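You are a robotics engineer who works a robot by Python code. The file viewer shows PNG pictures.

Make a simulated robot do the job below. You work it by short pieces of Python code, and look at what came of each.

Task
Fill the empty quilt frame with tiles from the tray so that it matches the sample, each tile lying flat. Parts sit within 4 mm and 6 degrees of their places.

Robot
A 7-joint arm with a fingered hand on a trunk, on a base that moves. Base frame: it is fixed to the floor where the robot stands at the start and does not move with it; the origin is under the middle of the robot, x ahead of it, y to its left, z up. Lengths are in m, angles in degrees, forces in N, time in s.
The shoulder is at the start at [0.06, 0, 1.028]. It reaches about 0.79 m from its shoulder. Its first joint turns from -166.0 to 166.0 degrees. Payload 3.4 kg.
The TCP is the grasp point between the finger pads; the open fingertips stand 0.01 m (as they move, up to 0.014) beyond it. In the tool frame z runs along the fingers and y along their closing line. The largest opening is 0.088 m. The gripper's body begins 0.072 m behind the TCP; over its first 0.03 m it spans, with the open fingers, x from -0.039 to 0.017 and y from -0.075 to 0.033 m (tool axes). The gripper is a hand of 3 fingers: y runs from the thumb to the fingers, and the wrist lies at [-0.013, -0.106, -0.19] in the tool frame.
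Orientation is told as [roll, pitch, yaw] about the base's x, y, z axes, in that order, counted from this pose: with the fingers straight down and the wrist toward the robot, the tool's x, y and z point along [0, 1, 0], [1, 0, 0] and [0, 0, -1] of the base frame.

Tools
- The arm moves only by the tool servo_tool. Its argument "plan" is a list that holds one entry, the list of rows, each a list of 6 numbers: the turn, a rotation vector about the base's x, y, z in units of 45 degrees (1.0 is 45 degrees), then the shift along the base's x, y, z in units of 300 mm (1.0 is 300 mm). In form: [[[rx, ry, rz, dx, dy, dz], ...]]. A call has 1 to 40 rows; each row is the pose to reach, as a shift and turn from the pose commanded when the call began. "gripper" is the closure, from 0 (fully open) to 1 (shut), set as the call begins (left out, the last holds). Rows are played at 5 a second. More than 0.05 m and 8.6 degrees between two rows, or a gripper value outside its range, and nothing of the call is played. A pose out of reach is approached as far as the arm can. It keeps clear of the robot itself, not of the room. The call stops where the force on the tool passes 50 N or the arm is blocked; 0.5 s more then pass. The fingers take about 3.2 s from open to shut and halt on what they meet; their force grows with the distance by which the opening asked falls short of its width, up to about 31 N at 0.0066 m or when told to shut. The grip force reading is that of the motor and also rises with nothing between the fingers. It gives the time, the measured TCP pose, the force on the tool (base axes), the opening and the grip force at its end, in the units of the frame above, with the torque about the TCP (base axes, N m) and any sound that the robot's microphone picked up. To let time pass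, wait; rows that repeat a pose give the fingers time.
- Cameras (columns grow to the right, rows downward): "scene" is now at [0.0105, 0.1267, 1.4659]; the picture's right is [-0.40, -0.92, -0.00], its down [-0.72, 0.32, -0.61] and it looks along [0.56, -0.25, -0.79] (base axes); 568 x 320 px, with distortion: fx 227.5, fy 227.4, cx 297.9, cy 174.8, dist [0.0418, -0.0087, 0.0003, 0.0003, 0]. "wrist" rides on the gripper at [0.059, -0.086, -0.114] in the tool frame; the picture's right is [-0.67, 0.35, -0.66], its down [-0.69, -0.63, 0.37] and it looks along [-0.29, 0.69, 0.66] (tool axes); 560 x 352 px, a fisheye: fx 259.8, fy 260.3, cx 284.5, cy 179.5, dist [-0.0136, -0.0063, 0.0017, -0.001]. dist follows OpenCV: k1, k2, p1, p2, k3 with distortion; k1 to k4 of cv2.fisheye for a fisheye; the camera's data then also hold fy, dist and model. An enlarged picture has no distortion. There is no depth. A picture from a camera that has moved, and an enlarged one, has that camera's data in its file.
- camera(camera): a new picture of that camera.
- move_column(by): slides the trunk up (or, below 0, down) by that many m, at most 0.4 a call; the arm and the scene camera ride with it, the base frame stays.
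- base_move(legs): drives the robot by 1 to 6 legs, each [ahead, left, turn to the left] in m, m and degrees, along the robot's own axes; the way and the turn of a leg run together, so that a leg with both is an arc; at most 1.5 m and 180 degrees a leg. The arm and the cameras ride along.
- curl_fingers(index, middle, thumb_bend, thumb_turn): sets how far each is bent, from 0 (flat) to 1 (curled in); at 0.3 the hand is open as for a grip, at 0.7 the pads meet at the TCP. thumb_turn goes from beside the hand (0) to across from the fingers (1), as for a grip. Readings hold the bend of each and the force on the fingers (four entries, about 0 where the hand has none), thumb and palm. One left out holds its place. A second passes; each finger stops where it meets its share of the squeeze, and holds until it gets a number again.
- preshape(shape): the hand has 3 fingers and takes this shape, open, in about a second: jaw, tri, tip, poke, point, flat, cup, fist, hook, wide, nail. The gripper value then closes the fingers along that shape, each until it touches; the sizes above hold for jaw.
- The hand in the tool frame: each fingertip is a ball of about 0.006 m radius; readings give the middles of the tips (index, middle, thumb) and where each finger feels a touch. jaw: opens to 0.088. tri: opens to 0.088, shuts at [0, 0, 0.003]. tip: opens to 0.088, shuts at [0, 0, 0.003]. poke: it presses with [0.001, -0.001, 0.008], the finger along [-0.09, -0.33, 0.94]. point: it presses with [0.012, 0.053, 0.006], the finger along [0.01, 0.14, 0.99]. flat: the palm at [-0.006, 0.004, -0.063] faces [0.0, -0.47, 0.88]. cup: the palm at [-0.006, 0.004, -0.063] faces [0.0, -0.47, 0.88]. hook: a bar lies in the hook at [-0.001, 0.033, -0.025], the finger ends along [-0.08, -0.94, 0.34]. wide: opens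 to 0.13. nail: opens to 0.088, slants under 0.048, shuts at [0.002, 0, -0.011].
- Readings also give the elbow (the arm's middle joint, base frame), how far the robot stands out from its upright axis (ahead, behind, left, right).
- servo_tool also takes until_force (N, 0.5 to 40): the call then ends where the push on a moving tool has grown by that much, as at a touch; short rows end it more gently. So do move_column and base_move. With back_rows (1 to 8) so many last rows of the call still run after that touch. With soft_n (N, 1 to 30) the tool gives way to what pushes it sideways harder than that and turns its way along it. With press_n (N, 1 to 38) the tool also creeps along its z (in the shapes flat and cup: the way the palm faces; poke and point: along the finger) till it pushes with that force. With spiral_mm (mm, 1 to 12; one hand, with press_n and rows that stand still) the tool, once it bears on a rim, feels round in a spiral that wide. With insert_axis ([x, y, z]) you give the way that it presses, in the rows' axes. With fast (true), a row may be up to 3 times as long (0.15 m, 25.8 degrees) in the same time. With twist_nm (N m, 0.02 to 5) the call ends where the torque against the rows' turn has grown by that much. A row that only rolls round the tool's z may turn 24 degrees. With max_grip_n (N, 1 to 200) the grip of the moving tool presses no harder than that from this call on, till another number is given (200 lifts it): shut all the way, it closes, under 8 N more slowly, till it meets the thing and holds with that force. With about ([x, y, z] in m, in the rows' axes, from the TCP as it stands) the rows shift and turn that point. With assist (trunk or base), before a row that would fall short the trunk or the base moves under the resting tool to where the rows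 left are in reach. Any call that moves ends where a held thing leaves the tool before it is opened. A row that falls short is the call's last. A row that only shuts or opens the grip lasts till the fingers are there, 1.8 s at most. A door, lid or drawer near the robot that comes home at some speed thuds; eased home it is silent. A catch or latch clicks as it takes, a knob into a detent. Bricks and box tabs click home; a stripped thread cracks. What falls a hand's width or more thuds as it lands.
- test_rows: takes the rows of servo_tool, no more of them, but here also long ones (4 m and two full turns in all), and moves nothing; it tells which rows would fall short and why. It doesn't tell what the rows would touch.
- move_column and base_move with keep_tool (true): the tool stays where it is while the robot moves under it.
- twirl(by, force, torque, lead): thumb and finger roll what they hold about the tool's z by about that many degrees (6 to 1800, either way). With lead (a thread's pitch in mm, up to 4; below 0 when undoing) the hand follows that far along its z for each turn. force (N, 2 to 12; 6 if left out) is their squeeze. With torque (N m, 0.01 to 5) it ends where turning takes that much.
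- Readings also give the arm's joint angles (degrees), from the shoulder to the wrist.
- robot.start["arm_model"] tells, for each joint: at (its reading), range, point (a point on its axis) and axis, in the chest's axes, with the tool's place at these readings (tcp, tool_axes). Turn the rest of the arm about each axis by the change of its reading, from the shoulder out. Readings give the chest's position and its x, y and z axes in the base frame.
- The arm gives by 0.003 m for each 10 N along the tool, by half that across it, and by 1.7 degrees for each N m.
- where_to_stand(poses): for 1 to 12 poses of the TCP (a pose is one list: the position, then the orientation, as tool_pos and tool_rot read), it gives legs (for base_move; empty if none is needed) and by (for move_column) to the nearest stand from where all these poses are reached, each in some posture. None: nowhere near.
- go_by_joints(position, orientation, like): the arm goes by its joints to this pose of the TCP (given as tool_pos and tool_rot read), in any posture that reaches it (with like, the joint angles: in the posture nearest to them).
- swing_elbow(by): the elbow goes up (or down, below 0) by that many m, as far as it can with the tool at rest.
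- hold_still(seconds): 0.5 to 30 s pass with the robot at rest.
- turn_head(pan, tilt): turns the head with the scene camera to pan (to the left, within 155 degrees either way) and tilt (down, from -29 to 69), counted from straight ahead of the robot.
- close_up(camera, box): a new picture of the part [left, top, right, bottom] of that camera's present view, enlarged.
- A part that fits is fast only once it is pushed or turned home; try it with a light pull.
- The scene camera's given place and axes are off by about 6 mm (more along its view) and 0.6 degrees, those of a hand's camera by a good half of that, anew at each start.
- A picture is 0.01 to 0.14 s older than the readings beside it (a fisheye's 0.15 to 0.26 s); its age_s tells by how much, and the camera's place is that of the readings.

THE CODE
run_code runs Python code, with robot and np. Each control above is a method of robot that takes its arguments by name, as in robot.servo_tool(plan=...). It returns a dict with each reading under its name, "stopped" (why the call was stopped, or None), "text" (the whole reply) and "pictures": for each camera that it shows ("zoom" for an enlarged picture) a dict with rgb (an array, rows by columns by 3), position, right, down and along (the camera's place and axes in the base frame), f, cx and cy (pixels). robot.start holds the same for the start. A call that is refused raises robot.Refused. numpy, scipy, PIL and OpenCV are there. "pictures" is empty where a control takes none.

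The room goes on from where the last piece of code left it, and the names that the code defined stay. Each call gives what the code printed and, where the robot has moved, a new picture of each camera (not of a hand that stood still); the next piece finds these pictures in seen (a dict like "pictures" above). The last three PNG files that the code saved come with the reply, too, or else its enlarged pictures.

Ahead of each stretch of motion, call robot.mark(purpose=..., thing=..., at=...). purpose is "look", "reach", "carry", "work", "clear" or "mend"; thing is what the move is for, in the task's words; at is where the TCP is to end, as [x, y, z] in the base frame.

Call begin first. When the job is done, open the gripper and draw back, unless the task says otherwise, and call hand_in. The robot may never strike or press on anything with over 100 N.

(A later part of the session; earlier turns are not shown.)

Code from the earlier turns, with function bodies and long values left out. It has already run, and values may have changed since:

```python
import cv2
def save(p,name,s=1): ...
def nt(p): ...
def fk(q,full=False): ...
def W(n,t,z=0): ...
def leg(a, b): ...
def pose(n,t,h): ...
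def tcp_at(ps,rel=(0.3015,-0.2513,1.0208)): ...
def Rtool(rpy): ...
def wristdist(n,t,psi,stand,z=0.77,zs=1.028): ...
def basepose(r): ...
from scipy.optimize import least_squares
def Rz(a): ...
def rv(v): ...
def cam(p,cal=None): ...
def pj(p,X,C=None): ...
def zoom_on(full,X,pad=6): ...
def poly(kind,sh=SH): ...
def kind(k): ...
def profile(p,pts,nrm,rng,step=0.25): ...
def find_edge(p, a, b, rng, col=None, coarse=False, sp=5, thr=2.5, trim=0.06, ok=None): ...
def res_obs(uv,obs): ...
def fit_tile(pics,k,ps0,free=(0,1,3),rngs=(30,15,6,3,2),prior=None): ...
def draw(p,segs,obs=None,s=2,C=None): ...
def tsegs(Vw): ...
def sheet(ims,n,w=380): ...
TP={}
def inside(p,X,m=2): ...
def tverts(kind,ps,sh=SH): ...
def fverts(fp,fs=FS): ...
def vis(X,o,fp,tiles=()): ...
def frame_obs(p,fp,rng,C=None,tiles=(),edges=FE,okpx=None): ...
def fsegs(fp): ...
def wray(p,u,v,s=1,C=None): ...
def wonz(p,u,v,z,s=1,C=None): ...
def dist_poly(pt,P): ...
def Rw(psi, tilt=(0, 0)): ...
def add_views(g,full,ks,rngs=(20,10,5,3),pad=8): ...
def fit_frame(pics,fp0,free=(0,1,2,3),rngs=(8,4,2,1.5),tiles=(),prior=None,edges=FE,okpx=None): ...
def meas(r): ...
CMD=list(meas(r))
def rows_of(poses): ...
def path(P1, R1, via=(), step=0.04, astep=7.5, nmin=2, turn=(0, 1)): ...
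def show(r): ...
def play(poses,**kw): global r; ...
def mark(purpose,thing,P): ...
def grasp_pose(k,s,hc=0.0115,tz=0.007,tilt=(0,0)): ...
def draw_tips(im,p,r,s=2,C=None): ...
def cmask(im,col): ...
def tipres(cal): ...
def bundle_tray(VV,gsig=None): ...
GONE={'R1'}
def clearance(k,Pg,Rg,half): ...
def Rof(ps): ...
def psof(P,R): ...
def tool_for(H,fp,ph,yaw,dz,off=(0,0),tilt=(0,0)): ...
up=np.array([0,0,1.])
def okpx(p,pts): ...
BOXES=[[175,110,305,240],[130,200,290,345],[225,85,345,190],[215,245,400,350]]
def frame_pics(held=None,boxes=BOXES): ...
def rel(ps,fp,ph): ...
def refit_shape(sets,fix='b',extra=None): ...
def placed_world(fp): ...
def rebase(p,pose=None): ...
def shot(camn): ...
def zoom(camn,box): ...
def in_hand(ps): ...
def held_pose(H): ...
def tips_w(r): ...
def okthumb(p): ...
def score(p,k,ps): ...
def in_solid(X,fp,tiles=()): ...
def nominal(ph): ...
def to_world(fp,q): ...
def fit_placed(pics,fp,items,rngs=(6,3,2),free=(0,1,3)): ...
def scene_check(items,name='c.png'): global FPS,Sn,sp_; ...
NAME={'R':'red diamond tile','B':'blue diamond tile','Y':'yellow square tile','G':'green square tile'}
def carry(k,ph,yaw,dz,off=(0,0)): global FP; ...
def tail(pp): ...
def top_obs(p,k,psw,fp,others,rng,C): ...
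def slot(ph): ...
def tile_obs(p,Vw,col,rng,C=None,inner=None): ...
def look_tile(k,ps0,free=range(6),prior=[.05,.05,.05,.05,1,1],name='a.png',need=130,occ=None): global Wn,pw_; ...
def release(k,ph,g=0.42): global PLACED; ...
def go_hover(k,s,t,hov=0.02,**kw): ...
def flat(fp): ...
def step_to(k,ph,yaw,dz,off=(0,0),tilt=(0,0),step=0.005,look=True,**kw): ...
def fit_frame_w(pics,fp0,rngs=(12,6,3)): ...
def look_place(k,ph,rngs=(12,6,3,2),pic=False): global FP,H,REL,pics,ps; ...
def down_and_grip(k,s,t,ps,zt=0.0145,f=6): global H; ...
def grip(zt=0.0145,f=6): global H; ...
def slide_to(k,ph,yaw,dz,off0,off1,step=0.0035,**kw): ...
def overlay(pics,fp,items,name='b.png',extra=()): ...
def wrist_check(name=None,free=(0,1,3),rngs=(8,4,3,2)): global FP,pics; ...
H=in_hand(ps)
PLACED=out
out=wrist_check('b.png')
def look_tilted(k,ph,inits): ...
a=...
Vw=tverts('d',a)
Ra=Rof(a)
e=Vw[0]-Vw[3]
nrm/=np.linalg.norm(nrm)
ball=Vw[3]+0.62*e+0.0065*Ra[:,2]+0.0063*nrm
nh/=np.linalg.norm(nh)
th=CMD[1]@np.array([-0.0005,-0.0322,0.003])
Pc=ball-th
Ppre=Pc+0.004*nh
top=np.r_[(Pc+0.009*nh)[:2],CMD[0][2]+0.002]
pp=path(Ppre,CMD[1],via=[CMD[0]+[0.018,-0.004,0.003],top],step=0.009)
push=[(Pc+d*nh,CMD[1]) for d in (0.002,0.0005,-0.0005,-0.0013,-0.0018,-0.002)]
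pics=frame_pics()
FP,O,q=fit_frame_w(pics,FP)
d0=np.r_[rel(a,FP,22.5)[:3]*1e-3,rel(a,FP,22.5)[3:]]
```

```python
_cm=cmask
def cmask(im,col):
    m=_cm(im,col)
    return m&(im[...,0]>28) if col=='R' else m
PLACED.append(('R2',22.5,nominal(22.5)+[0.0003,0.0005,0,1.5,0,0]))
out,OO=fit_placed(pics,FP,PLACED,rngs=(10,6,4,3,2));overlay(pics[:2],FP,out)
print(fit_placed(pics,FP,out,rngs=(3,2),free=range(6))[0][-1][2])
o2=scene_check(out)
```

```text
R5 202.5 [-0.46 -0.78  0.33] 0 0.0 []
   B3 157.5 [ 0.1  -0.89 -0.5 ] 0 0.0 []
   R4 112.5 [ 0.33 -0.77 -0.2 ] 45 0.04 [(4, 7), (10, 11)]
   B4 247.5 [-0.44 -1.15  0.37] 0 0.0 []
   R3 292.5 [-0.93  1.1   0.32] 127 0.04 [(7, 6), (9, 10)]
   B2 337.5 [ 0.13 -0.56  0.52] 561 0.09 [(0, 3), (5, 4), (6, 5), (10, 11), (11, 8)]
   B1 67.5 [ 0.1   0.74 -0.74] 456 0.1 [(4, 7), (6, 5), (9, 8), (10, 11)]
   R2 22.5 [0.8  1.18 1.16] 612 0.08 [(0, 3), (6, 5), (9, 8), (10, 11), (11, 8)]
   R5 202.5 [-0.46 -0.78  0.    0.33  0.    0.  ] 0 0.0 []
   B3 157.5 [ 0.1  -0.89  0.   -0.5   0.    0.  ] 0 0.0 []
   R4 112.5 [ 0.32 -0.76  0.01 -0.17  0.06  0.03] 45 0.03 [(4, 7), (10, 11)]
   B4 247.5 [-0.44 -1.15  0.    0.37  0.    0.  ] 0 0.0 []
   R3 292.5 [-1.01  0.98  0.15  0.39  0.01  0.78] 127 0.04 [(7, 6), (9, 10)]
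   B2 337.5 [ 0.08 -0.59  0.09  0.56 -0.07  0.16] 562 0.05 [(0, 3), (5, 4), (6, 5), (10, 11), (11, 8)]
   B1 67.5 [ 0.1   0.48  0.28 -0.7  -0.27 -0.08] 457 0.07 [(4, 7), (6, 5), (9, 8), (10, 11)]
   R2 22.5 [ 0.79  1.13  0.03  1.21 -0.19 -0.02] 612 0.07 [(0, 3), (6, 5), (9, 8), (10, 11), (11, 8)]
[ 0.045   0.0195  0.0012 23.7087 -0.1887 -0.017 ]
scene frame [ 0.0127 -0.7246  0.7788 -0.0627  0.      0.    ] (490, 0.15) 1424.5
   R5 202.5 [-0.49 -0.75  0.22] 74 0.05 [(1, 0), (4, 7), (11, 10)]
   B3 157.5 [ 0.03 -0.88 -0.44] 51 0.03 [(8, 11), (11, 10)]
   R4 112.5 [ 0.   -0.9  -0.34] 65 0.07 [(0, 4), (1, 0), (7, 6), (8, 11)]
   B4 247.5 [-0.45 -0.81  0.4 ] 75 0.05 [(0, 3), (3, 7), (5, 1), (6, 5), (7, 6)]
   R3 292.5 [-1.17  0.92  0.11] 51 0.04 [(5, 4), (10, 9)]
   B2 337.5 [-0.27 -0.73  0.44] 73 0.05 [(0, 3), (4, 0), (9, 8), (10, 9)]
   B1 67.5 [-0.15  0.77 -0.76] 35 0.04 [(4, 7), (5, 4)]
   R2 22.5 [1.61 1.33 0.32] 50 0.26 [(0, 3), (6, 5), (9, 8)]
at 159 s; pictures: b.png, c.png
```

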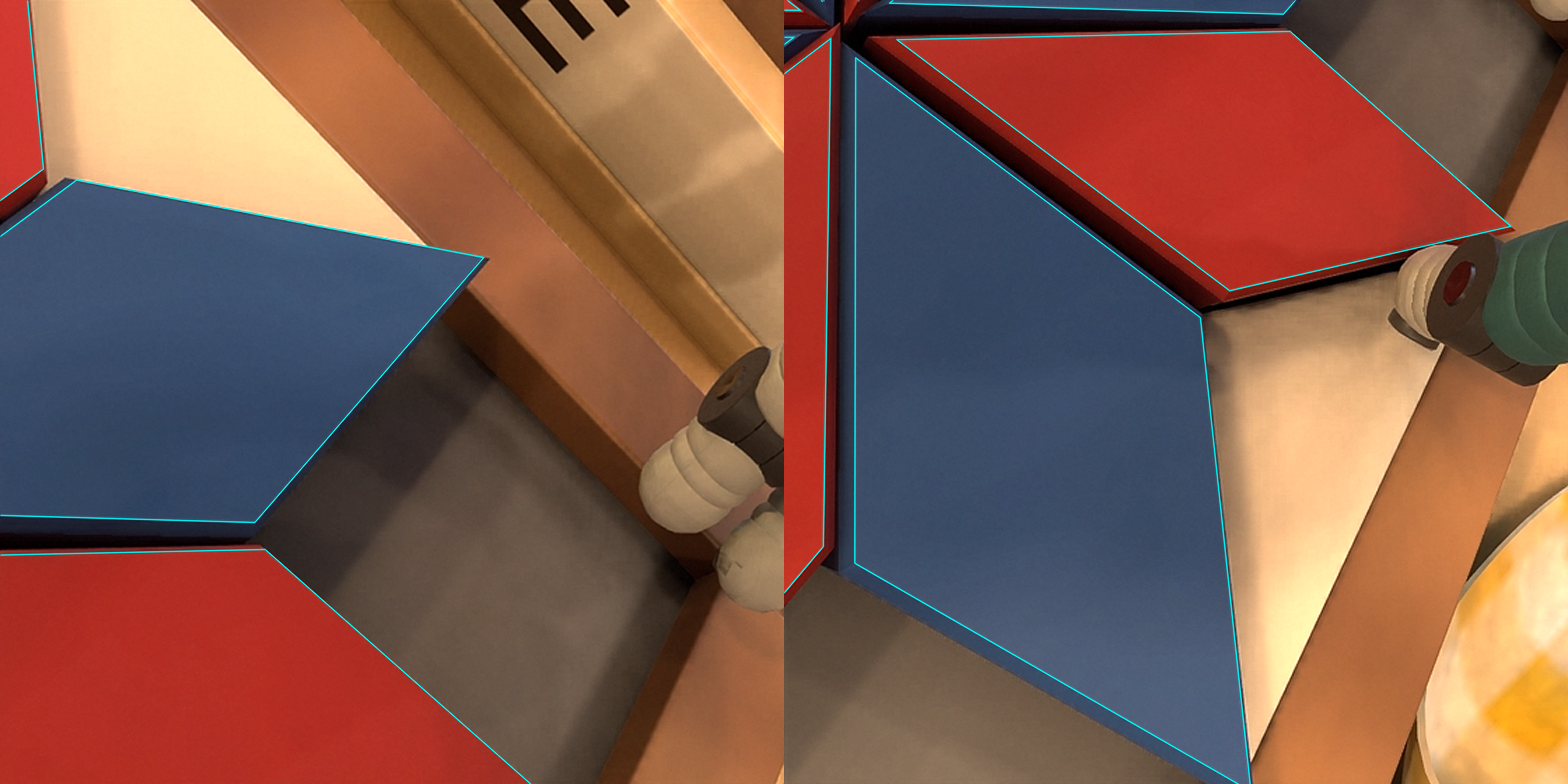

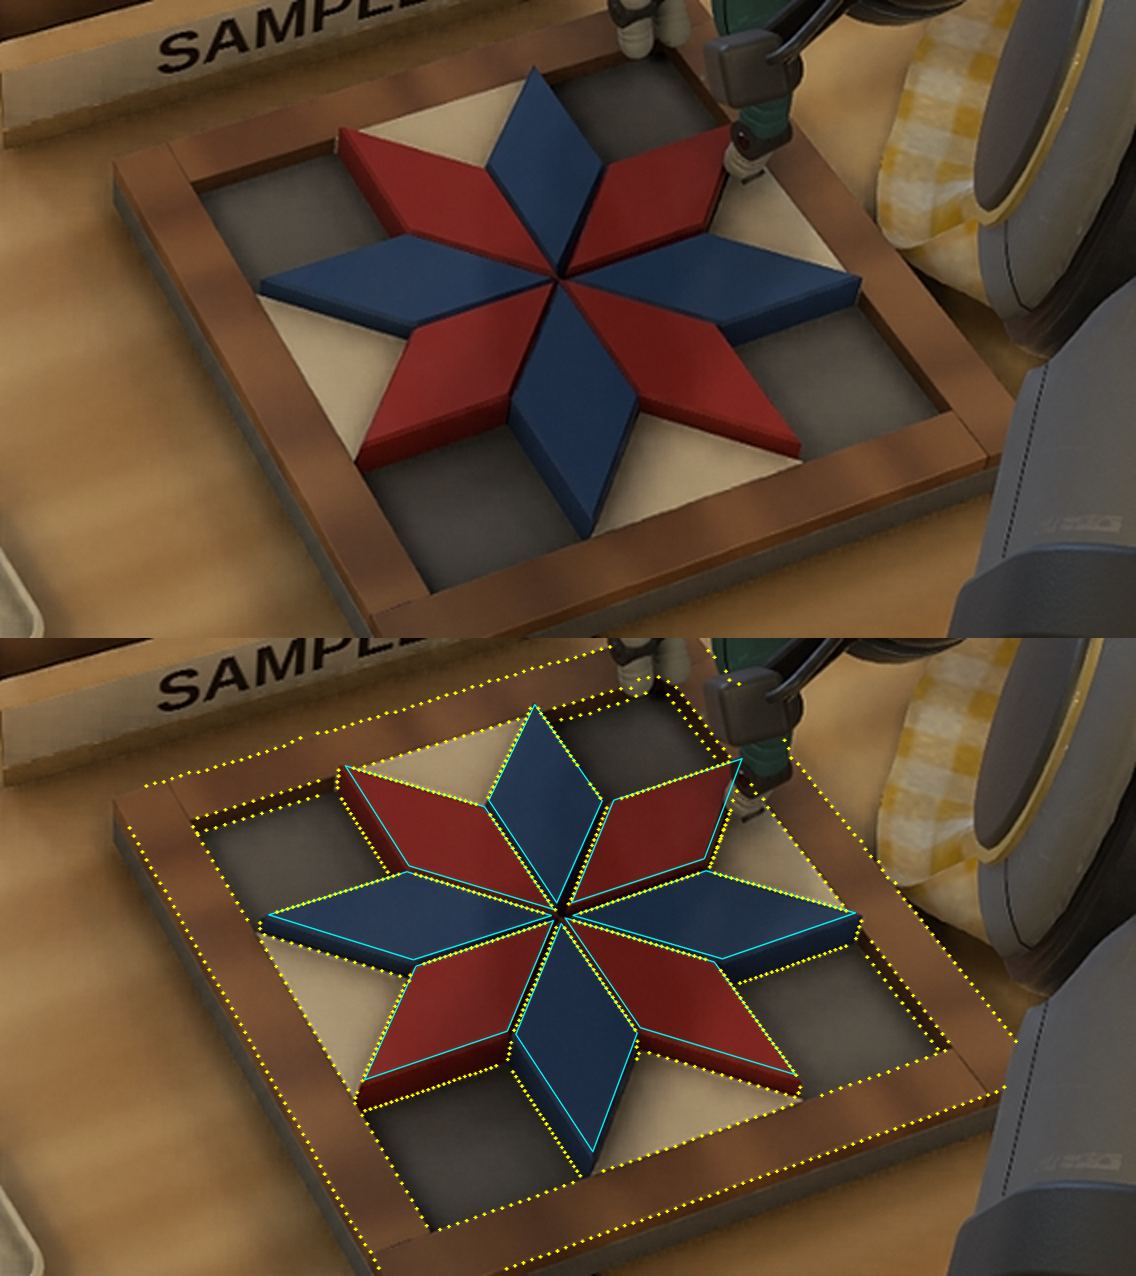

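```python
PLACED=o2[:-1]+[('R2',22.5,nominal(22.5)+[0.00055,0.001,0,1.15,0,0])]
Sn=shot('scene');p=zoom_on(Sn,np.vstack([tverts('s',TP[k]) for k in ('Y1','Y2')]),12)
def topw(p,z,ur,vr,res):
    us=np.arange(*ur,res);vs=np.arange(vr[1],vr[0],-res);Uu,Vv=np.meshgrid(us,vs)
    uv=pj(p,np.stack([Uu.ravel(),Vv.ravel(),np.full(Uu.size,z)],1)).astype(np.float32)
    im=cv2.remap(p['rgb'],uv[:,0].reshape(Uu.shape),uv[:,1].reshape(Uu.shape),cv2.INTER_CUBIC)
    return im,lambda X:(int((X[0]-ur[0])/res),int((vr[1]-X[1])/res))
im,tp_=topw(p,0.776,(-0.63,-0.18),(-0.85,-0.67),0.0003)
for k in ('Y1','G1','G2','Y2'):
    print(k,(fit_tile([p],k,TP[k],rngs=(10,5,3,2))[0]-TP[k])*[1e3,1e3,1e3,1])
    cv2.polylines(im,[np.array([tp_(x) for x in tverts('s',TP[k])[:4]])],True,(0,255,255),1)
    for s,c in ((0,(255,0,255)),(-90,(0,255,0))):
        for x,y in ((0.006,0.037),(-0.008,0.037),(0.001,-0.038)): cv2.circle(im,tp_(TP[k][:3]+Rw(TP[k][3]+s)@[x,y,0]),23,c,1)
save(im,'a.png')
```

```text
Y1 [0.3718 0.3129 0.     0.1029]
G1 [0.36   0.3963 0.     0.0913]
G2 [ 0.2935  0.3625  0.     -0.0632]
Y2 [0.4781 0.2179 0.     0.025 ]
at 159 s; pictures: a.png
```

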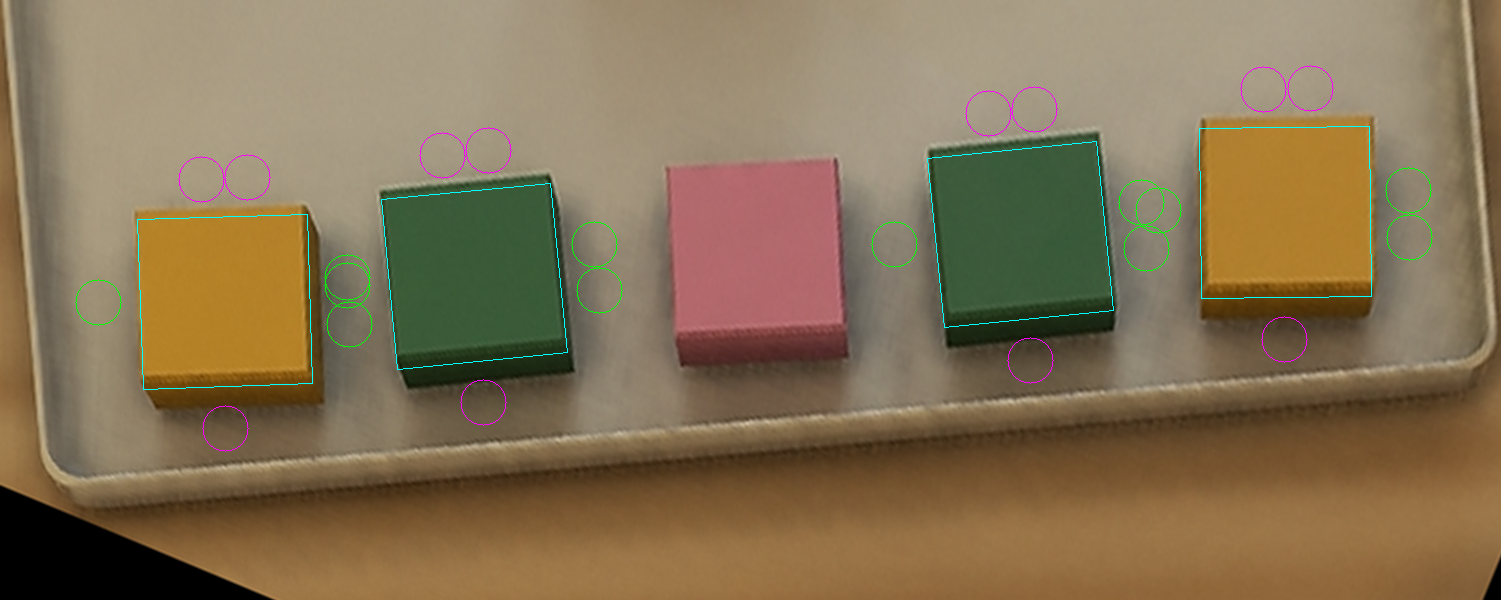

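```python
ps=go_hover('G1',0,0.001,hov=0.022,gripper=0.28)
out=scene_check(PLACED)
```

```text
t 163.6 stop None P [-0.3262 -0.7401  0.8001] err mm [-2.9 -1.1  0.7] deg [-0.39 -0.11 -0.16] F [-0.3  0.8 -0.3] w 0.0656 gf 0.1
  tips [[0.0052, 0.0378, 0.0034], [-0.0094, 0.0379, 0.0034], [-0.0007, -0.0377, 0.0034]] ff [0.0, 0.0, 0.0, 0.0, 0.0, 0.0] q [-24.3, 29.3, -8.4, 120.0, 30.4, -6.2, -19.2] chest z 1.028
   {"joints allow a turn about the tool's z of": [10.0, -200.0]}
G1 pose [-0.3205 -0.7397  0.764   6.028   0.4963  0.2146] (264, 0.06) [153, 264, 264, 264] moved [1.8 0.2 0.9] | in tool mm [-2.79 -1.12 35.38] ball h [32.2 32.2 31.8]
scene frame [ 0.0123 -0.7246  0.7789 -0.0914  0.      0.    ] (370, 0.17) 1451.4
   R5 202.5 [-0.49 -0.75  0.22] 0 0.0 []
   B3 157.5 [ 0.03 -0.88 -0.44] 0 0.0 []
   R4 112.5 [ 0.   -0.9  -0.34] 0 0.0 []
   B4 247.5 [-0.25 -0.35  0.17] 25 0.47 [(0, 3)]
   R3 292.5 [-1.1   0.88  0.15] 51 0.04 [(5, 4), (10, 9)]
   B2 337.5 [-0.17 -0.73  0.43] 74 0.04 [(0, 3), (4, 0), (9, 8), (10, 9)]
   B1 67.5 [-0.14  0.82 -0.92] 26 0.04 [(4, 7), (5, 4)]
   R2 22.5 [1.87 1.37 0.57] 58 0.15 [(0, 3), (4, 0), (6, 5), (9, 8)]
at 164 s; pictures: scene, wrist, a.png, c.png
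```

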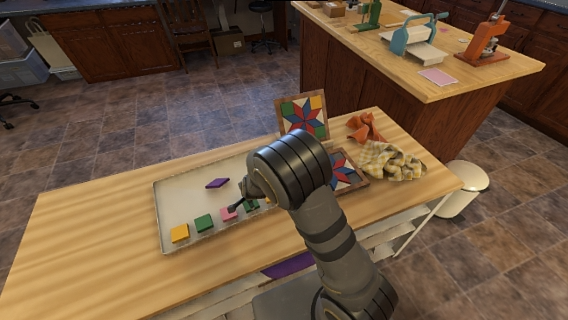

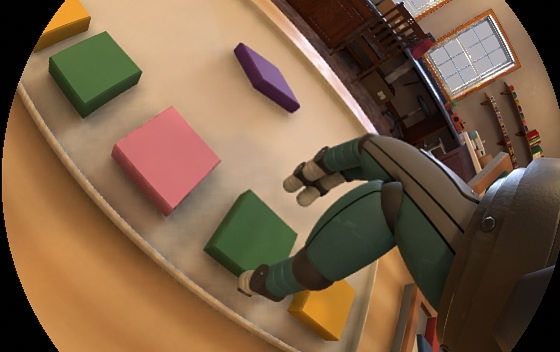

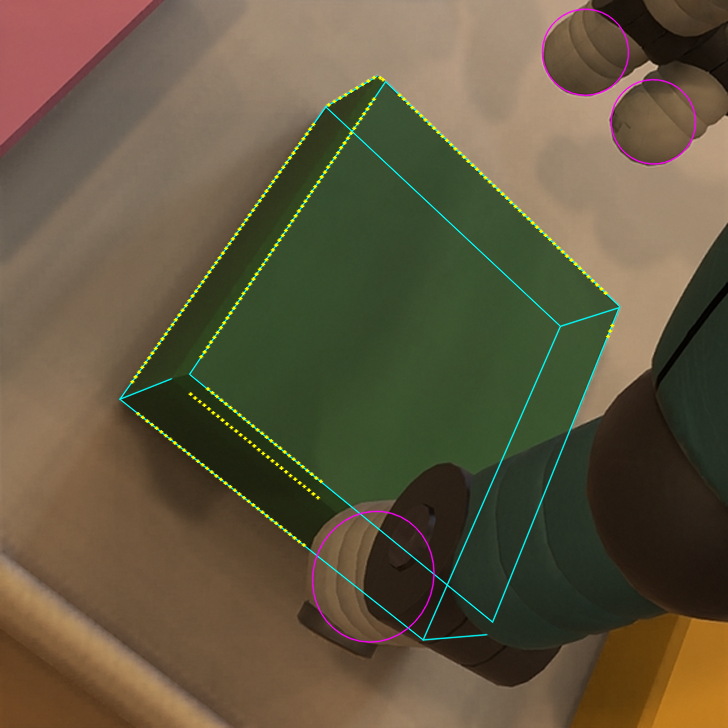

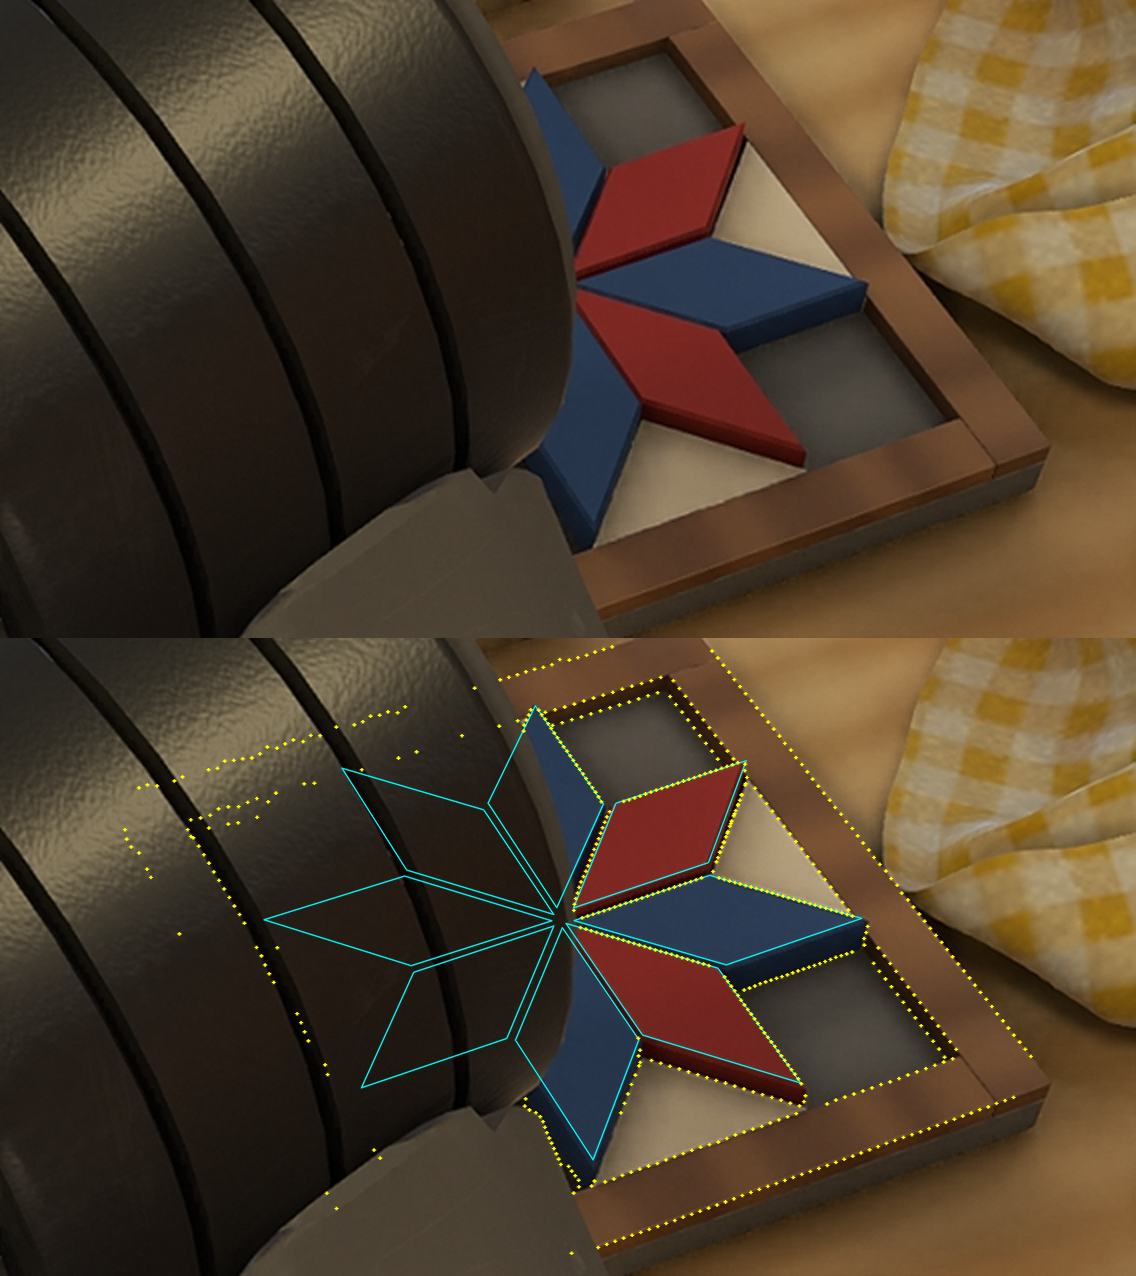

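```python
BOXES+=[[90,120,230,260],[140,40,280,170],[320,235,440,345]]
def carry(k,ph,yaw,dz,off=(0,0),tilt=(0,0)):
    global FP
    GONE.add(k);FP=np.array([0.0152,-0.7235,0.775,0,0.4,0.0]);Ph,Rh=tool_for(H,FP,ph,yaw,dz,off,tilt)
    pp=tail(path(Ph,Rh,via=[CMD[0]+0.07*up,CMD[0]+0.11*up,Ph+0.06*up,Ph+0.035*up],turn=(0.1,0.9)))
    tx=robot.test_rows(plan=[rows_of(pp+[(Ph-dz*up,Rh)])])['text'];assert tx.startswith('every row is in reach'),tx
    mark('carry',NAME[k[0]],tool_for(H,FP,ph,yaw,0.007,tilt=tilt)[0]);play(pp)
    look_place(k,ph,rngs=(24,12,6,2),pic=True)
_sheet=sheet
def sheet(ims,n,w=380): return _sheet(ims,4,400) if len(ims)>4 else _sheet(ims,n,w)
down_and_grip('G1',0,0.001,ps,zt=0.016)
carry('G1',135,0,0.018,off=(-0.001,0.001),tilt=(-6,0))
```

```text
t 165.0 stop None P [-0.3233 -0.7409  0.7809] err mm [-1.8 -1.9  0.9] deg [-0.23  0.12 -0.33] F [ 0.3 -0.2 -0.4] w 0.0656 gf 0.0
  tips [[0.0052, 0.0378, 0.0034], [-0.0094, 0.0379, 0.0034], [-0.0007, -0.0377, 0.0034]] ff [0.0, 0.0, 0.1, 0.0, 0.0, 0.0] q [-18.6, 32.4, -2.9, 119.8, 27.1, -9.9, -17.7] chest z 1.028
   {"joints allow a turn about the tool's z of": [10.0, -200.0]}
G1 pose [-0.3222 -0.7399  0.7629  6.2001  0.5508  0.0676] (237, 0.07) [111, 237, 237, 237] moved [-1.7 -0.2 -1.1] | in tool mm [ 0.73 -0.98 17.08] ball h [14.  14.  13.3]
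grasp error mm [1.7 0.  1.1]
t 167.1 stop None P [-0.3234 -0.741   0.7811] err mm [-1.8 -2.1  1.1] deg [-0.23  0.12 -0.33] F [0.4 1.  0.4] w 0.0467 gf 6.3
  tips [[0.0049, 0.0247, 0.0043], [-0.0085, 0.0265, 0.0034], [0.0001, -0.0344, 0.0024]] ff [4.4, 1.3, 0.1, 0.0, 5.7, 0.1] q [-18.6, 32.3, -2.9, 119.9, 27.1, -10.0, -17.7] chest z 1.028
   {'mean force': [0.13, 0.05, 0.06], 'touch': [[0.005, 0.0204, 0.0044], [-0.0082, 0.0219, 0.0022], [-0.0007, -0.0299, 0.0029]], "joints allow a turn about the tool's z of": [10.0, -200.0]}
t 170.0 stop None P [-0.0475 -0.6558  0.81  ] err mm [ 0.1 -1.7 -0.1] deg [-0.36 -0.03 -0.32] F [-0.8 -0.  -0.6] w 0.0456 gf 6.1
  tips [[0.0043, 0.0246, 0.0037], [-0.0085, 0.0265, 0.0034], [0.0003, -0.0343, 0.0022]] ff [4.1, 1.6, 0.1, 0.1, 5.6, 0.0] q [16.2, 45.7, -6.5, 84.9, 38.0, 24.4, -51.1] chest z 1.0279
   {'touch': [[0.0049, 0.0214, 0.0039], [-0.0083, 0.0206, 0.0033], [-0.0001, -0.0301, 0.0027]], "joints allow a turn about the tool's z of": [110.0, -60.0]}
 frame [ 0.0153 -0.7228  0.774   0.2471  0.5203 -0.0557] (700, 0.13) change [ 0.15  0.7  -1.04  0.25  0.12 -0.06]
G1 pose [-0.0479 -0.6597  0.7942 -0.281  -5.4314  1.4482] (229, 0.07) [160, 217, 217, 218] moved [ 0.5  0.3 -0.4] | in tool mm [ 0.24 -4.02 16.4 ] ball h [ 9.8  9.9 17.1]
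 slip [-0.5   0.38  0.4 ] [-0.16  1.45  0.21]
 REL [-0.36  0.95 18.54 -0.53 -5.94  1.53]
at 170 s; pictures: scene, wrist, b.png, a.png
```

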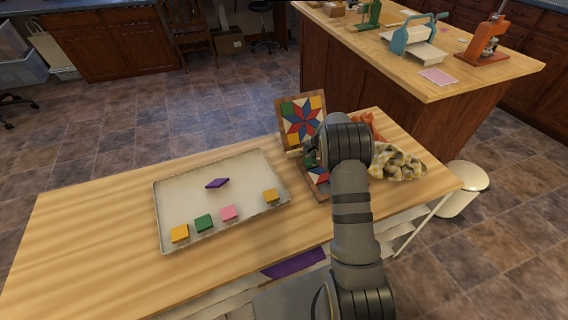

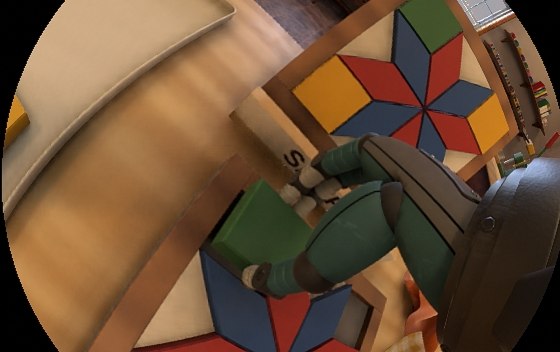

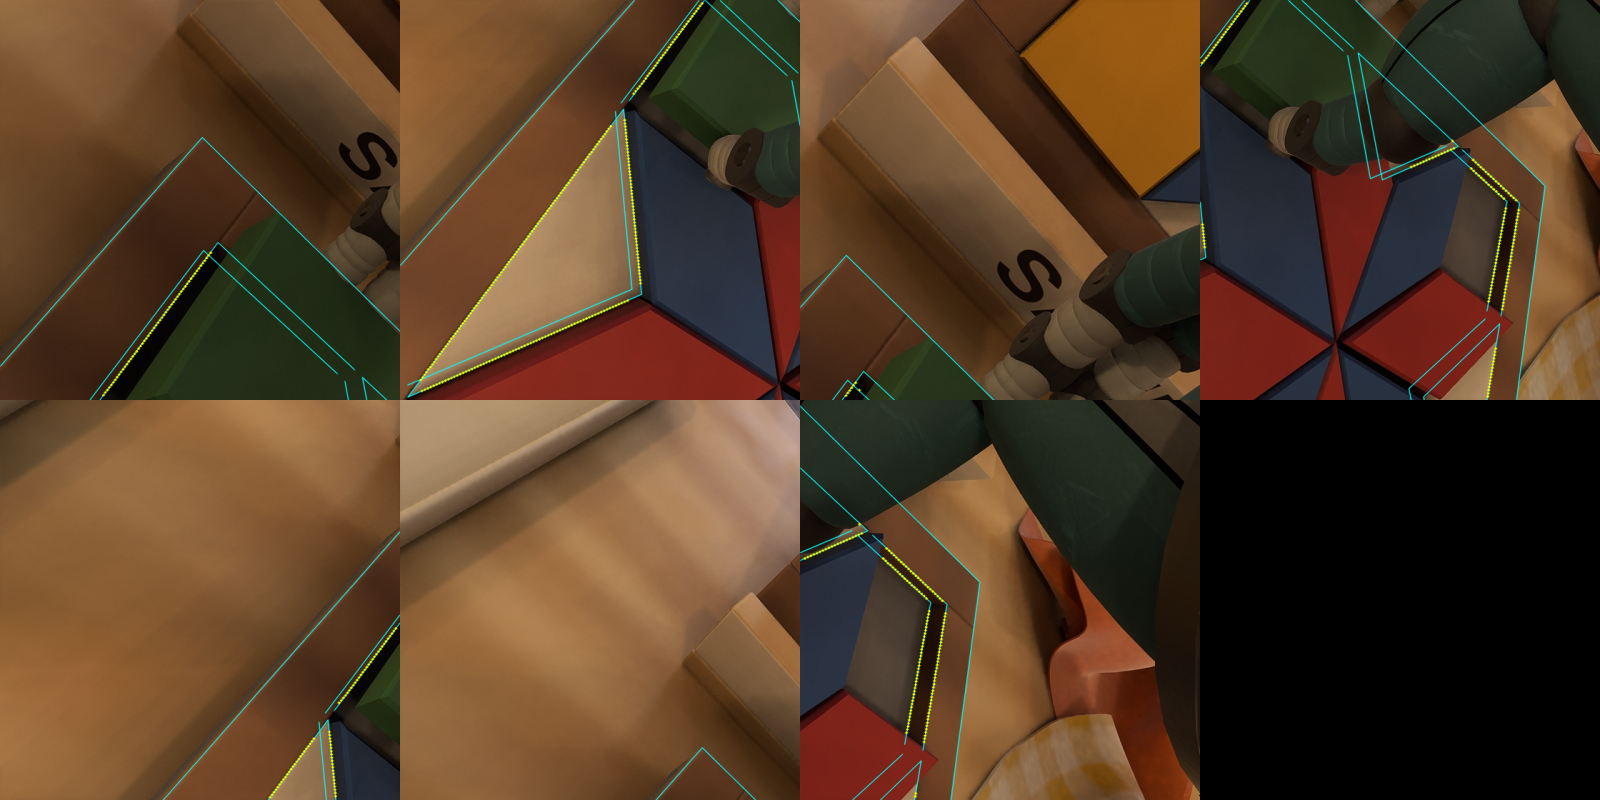

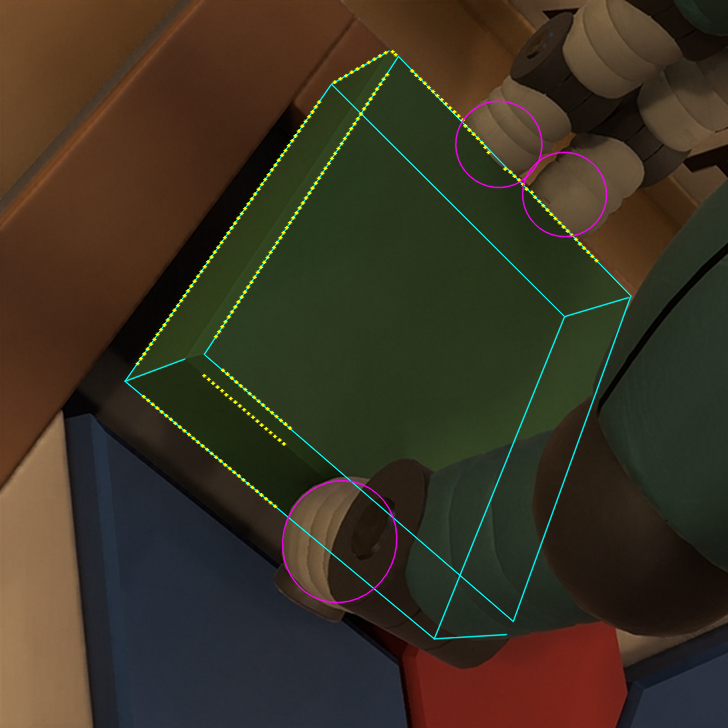

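```python
BOXES[:]=BOXES[:4]+[BOXES[6]]
out,OO=fit_placed(pics,FP,PLACED,rngs=(6,4,3,2))
step_to('G1',135,0,0.013,off=(0.0002,-0.0006),tilt=(-6,0),step=0.004,until_force=3.5)
```

```text
R5 202.5 [-0.38 -0.67  0.13] 336 0.08 [(3, 7), (6, 5), (7, 6), (10, 11), (11, 8)]
   B3 157.5 [ 0.16 -0.91 -0.46] 809 0.24 [(4, 5), (4, 7), (8, 9), (9, 10), (11, 10)]
   R4 112.5 [ 0.12 -0.88 -0.29] 257 0.04 [(8, 11), (9, 10), (11, 10)]
   B4 247.5 [-0.42 -0.58  0.4 ] 52 0.03 [(10, 9), (10, 11)]
   R3 292.5 [-1.25  0.94  0.16] 38 0.02 [(10, 9), (10, 11)]
   B2 337.5 [-0.19 -0.72  0.46] 66 0.03 [(6, 5), (10, 11)]
   B1 67.5 [-0.07  0.75 -0.64] 270 0.1 [(0, 4), (7, 6), (8, 9), (8, 11), (9, 10)]
   R2 22.5 [0.57 1.04 1.21] 405 0.1 [(3, 2), (5, 4), (5, 6), (7, 3), (8, 11), (9, 10), (10, 11)]
step mm [ 0.1  -1.49 -5.55] deg [-0.04 -1.48  0.6 ]
t 171.3 stop None P [-0.0479 -0.6571  0.806 ] err mm [-0.4 -1.5  1.4] deg [-0.32 -0.05  0.13] F [-0.7  0.5 -0.9] w 0.0456 gf 6.1
  tips [[0.0043, 0.0246, 0.0037], [-0.0085, 0.0265, 0.0034], [0.0003, -0.0343, 0.0022]] ff [4.0, 1.6, 0.0, 0.0, 5.5, 0.1] q [15.9, 45.9, -6.4, 85.7, 37.4, 22.8, -52.1] chest z 1.0279
   {'touch': [[0.0054, 0.0213, 0.0029], [-0.0088, 0.0207, 0.0031], [-0.0006, -0.0303, 0.0037]], "joints allow a turn about the tool's z of": [110.0, -60.0]}
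 frame [ 0.0154 -0.7231  0.7751  0.3503  0.2626 -0.3663] (970, 0.16) change [ 0.09 -0.26  1.14  0.1  -0.26 -0.31]
G1 pose [-0.0473 -0.6613  0.7887  0.3235 -5.506  -0.1048] (212, 0.07) [207, 208, 208, 208] moved [ 0.  -0.   0.1] | in tool mm [ 0.19 -4.07 16.35] ball h [ 9.7 10.1 17.1]
 slip [-0.05 -0.05 -0.05] [ 0.02 -0.02 -0.08]
 REL [ 0.35 -0.34 12.53 -0.01 -5.77  0.3 ]
at 171 s; pictures: scene, wrist, a.png
```

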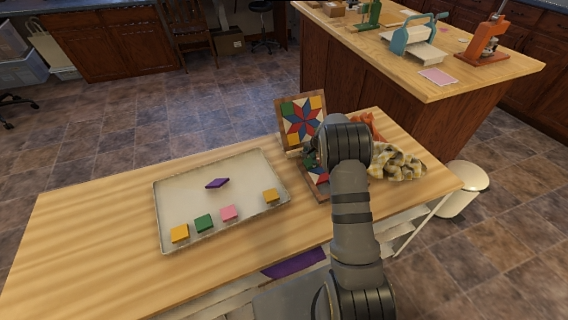

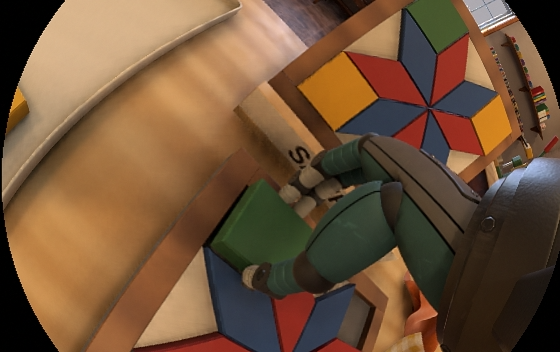

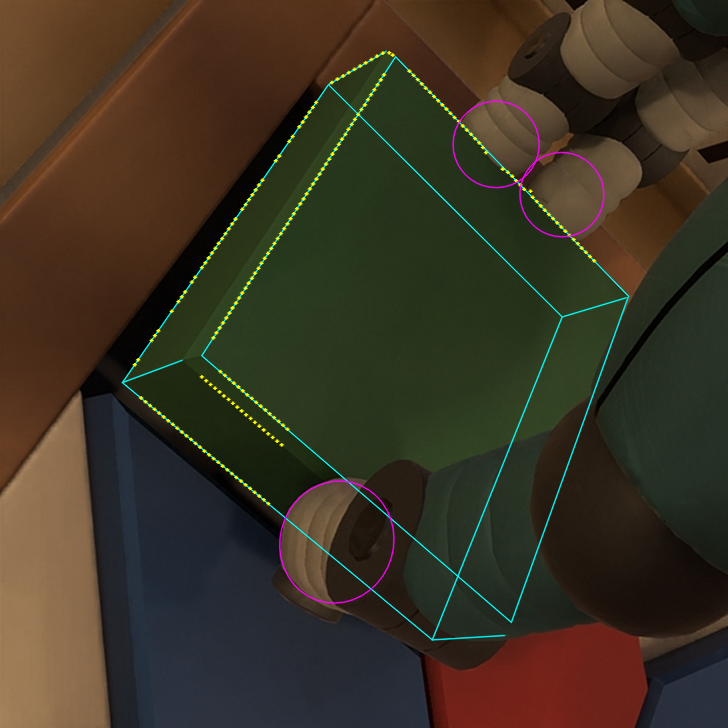

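```python
PLACED=out
step_to('G1',135,0,0.0068,off=(0.0003,-0.0006),tilt=(-5.8,0.3),step=0.004,until_force=3.5)
```

```text
step mm [-0.01 -0.22 -5.73] deg [-0.03  0.    0.01]
t 172.3 stop None P [-0.0486 -0.6571  0.7976] err mm [-1.1 -1.3 -1.2] deg [-0.38 -0.16  0.23] F [0.3 0.4 0. ] w 0.0456 gf 5.4
  tips [[0.0043, 0.0246, 0.0037], [-0.0085, 0.0265, 0.0034], [0.0003, -0.0343, 0.0022]] ff [4.0, 1.4, 0.0, 0.0, 5.5, 0.0] q [16.2, 46.7, -5.8, 85.6, 37.6, 22.1, -52.6] chest z 1.0279
   {'touch': [[0.0054, 0.0213, 0.0033], [-0.0086, 0.021, 0.003], [0.0001, -0.0299, 0.0036]], "joints allow a turn about the tool's z of": [110.0, -60.0]}
 frame [ 0.0152 -0.7237  0.7747 -0.1149  0.4406  0.066 ] (637, 0.13) change [-0.22 -0.61 -0.4  -0.47  0.18  0.43]
G1 pose [-0.0474 -0.6617  0.7833  0.2746 -5.7331 -0.1687] (176, 0.08) [170, 171, 171, 172] moved [-0.1 -0.2  0.3] | in tool mm [ 0.26 -4.32 16.05] ball h [ 9.3  9.7 16.8]
 slip [ 0.07 -0.25 -0.3 ] [ 0.2  -0.07  0.06]
 REL [-0.12 -0.69  6.86  0.39 -6.17 -0.25]
at 172 s; pictures: scene, wrist, a.png
```

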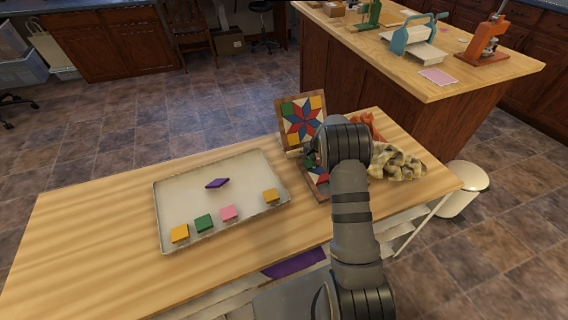

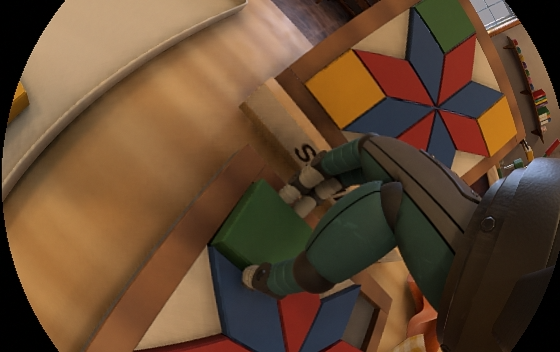

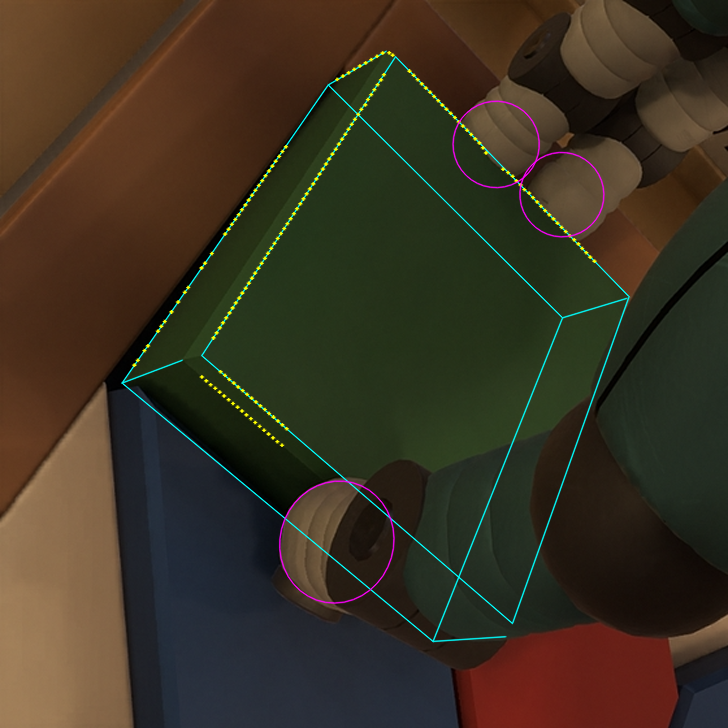

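```python
def flat_check():
    global PLACED
    out=wrist_check();PLACED[-1]=out[-1]
    import io,contextlib
    with contextlib.redirect_stdout(io.StringIO()): o,OO=fit_placed(pics,FP,out,rngs=(4,3,2),free=range(6))
    k,ph,q=o[-1];d=(q-nominal(ph))*[1e3,1e3,1e3,1,1,1];print('FREE FIT',k,d.round(2));overlay(pics[:2],FP,out);return d,out
release('G1',135,0.29)
d,out=flat_check()
```

```text
t 173.5 stop None P [-0.0486 -0.6571  0.7979] err mm [-1.1 -1.3 -0.9] deg [-0.38 -0.16  0.23] F [-0.6  1.  -0.5] w 0.0611 gf 0.0
  tips [[0.0047, 0.037, 0.003], [-0.0084, 0.0379, 0.0032], [-0.0003, -0.0394, 0.0025]] ff [0.0, 0.0, 0.0, 0.0, 0.0, 0.1] q [16.2, 46.7, -5.9, 85.6, 37.6, 22.1, -52.5] chest z 1.0279
   {'mean force': [-0.21, 0.33, -0.06], "joints allow a turn about the tool's z of": [110.0, -60.0]}
 frame [ 0.0152 -0.7237  0.7744 -0.1039  0.434   0.0771] (696, 0.13) change [-0.03 -0.06 -0.28  0.01 -0.01  0.01]
   R5 202.5 [-0.39 -0.68  0.11] 335 0.12 [(3, 7), (7, 6), (10, 9), (10, 11), (11, 8)]
   B3 157.5 [ 0.03 -0.85 -0.61] 712 0.23 [(0, 4), (4, 5), (4, 7), (8, 9), (9, 10), (11, 10)]
   R4 112.5 [ 0.17 -0.88 -0.38] 239 0.04 [(8, 11), (9, 10), (11, 10)]
   B4 247.5 [-0.46 -0.63  0.39] 35 0.03 [(10, 9), (10, 11)]
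   R3 292.5 [-1.33  0.83  0.04] 26 0.01 [(10, 9), (10, 11)]
   B2 337.5 [-0.2  -0.76  0.43] 45 0.04 [(6, 5), (10, 11)]
   B1 67.5 [-0.08  0.7  -0.66] 405 0.15 [(0, 4), (8, 9), (8, 11), (9, 10), (11, 10)]
   R2 22.5 [0.6  1.02 1.2 ] 384 0.08 [(3, 2), (5, 4), (5, 6), (8, 11), (9, 10), (10, 11)]
   G1 135 [0.17 0.26 0.48] 371 0.22 [(2, 6), (10, 9), (10, 11), (11, 8)]
FREE FIT G1 [ 0.16  0.58 -0.48  0.71  0.76  0.44]
at 174 s; pictures: scene, wrist, b.png
```

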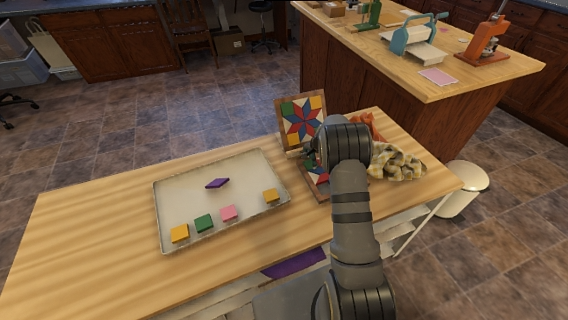

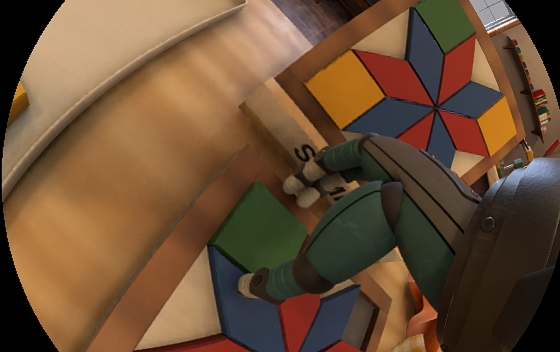

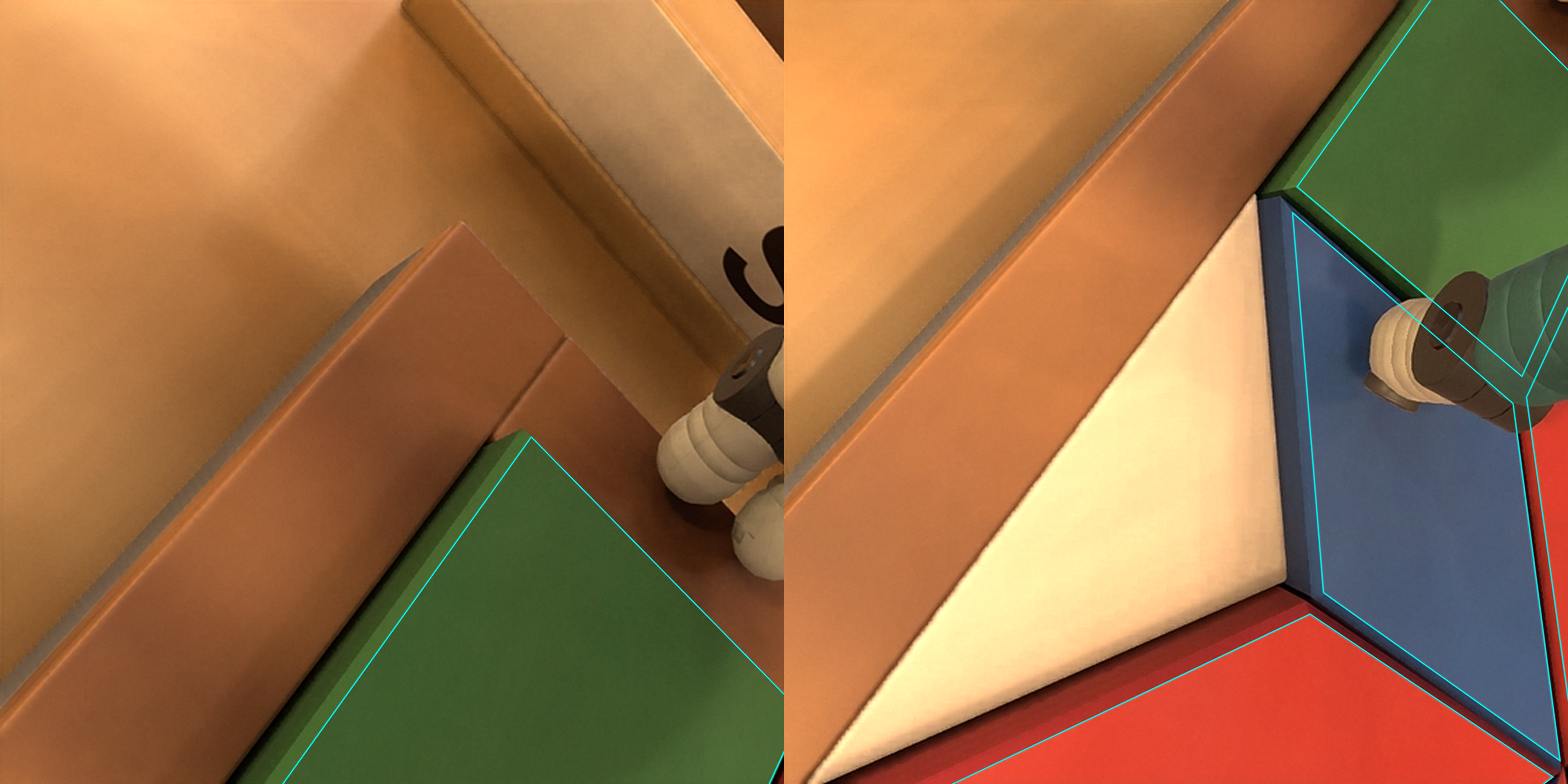

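```python
OFF=np.array([0.002,0.0005,-0.0025])
ps=go_hover('Y1',0,0.001,hov=0.022)
```

```text
t 176.1 stop None P [-0.2435 -0.7336  0.8015] err mm [-0.2 -1.3  1.6] deg [-0.5  -0.1  -0.12] F [ 0.2  0.  -0.2] w 0.0612 gf 0.0
  tips [[0.0047, 0.037, 0.003], [-0.0084, 0.0379, 0.0032], [0.0001, -0.0379, 0.0016]] ff [0.0, 0.0, 0.1, 0.1, 0.0, 0.0] q [2.3, 28.0, 6.9, 121.7, 32.1, -7.6, -31.8] chest z 1.0279
   {"joints allow a turn about the tool's z of": [10.0, -200.0]}
Y1 pose [-0.2444 -0.7337  0.763   0.9843  0.6572  0.0785] (294, 0.08) [33, 294, 293, 294] moved [-2.1 -0.5 -0.6] | in tool mm [ 1.11 -1.58 36.87] ball h [34.1 33.9 35.1]
at 176 s; pictures: scene, wrist, a.png
```

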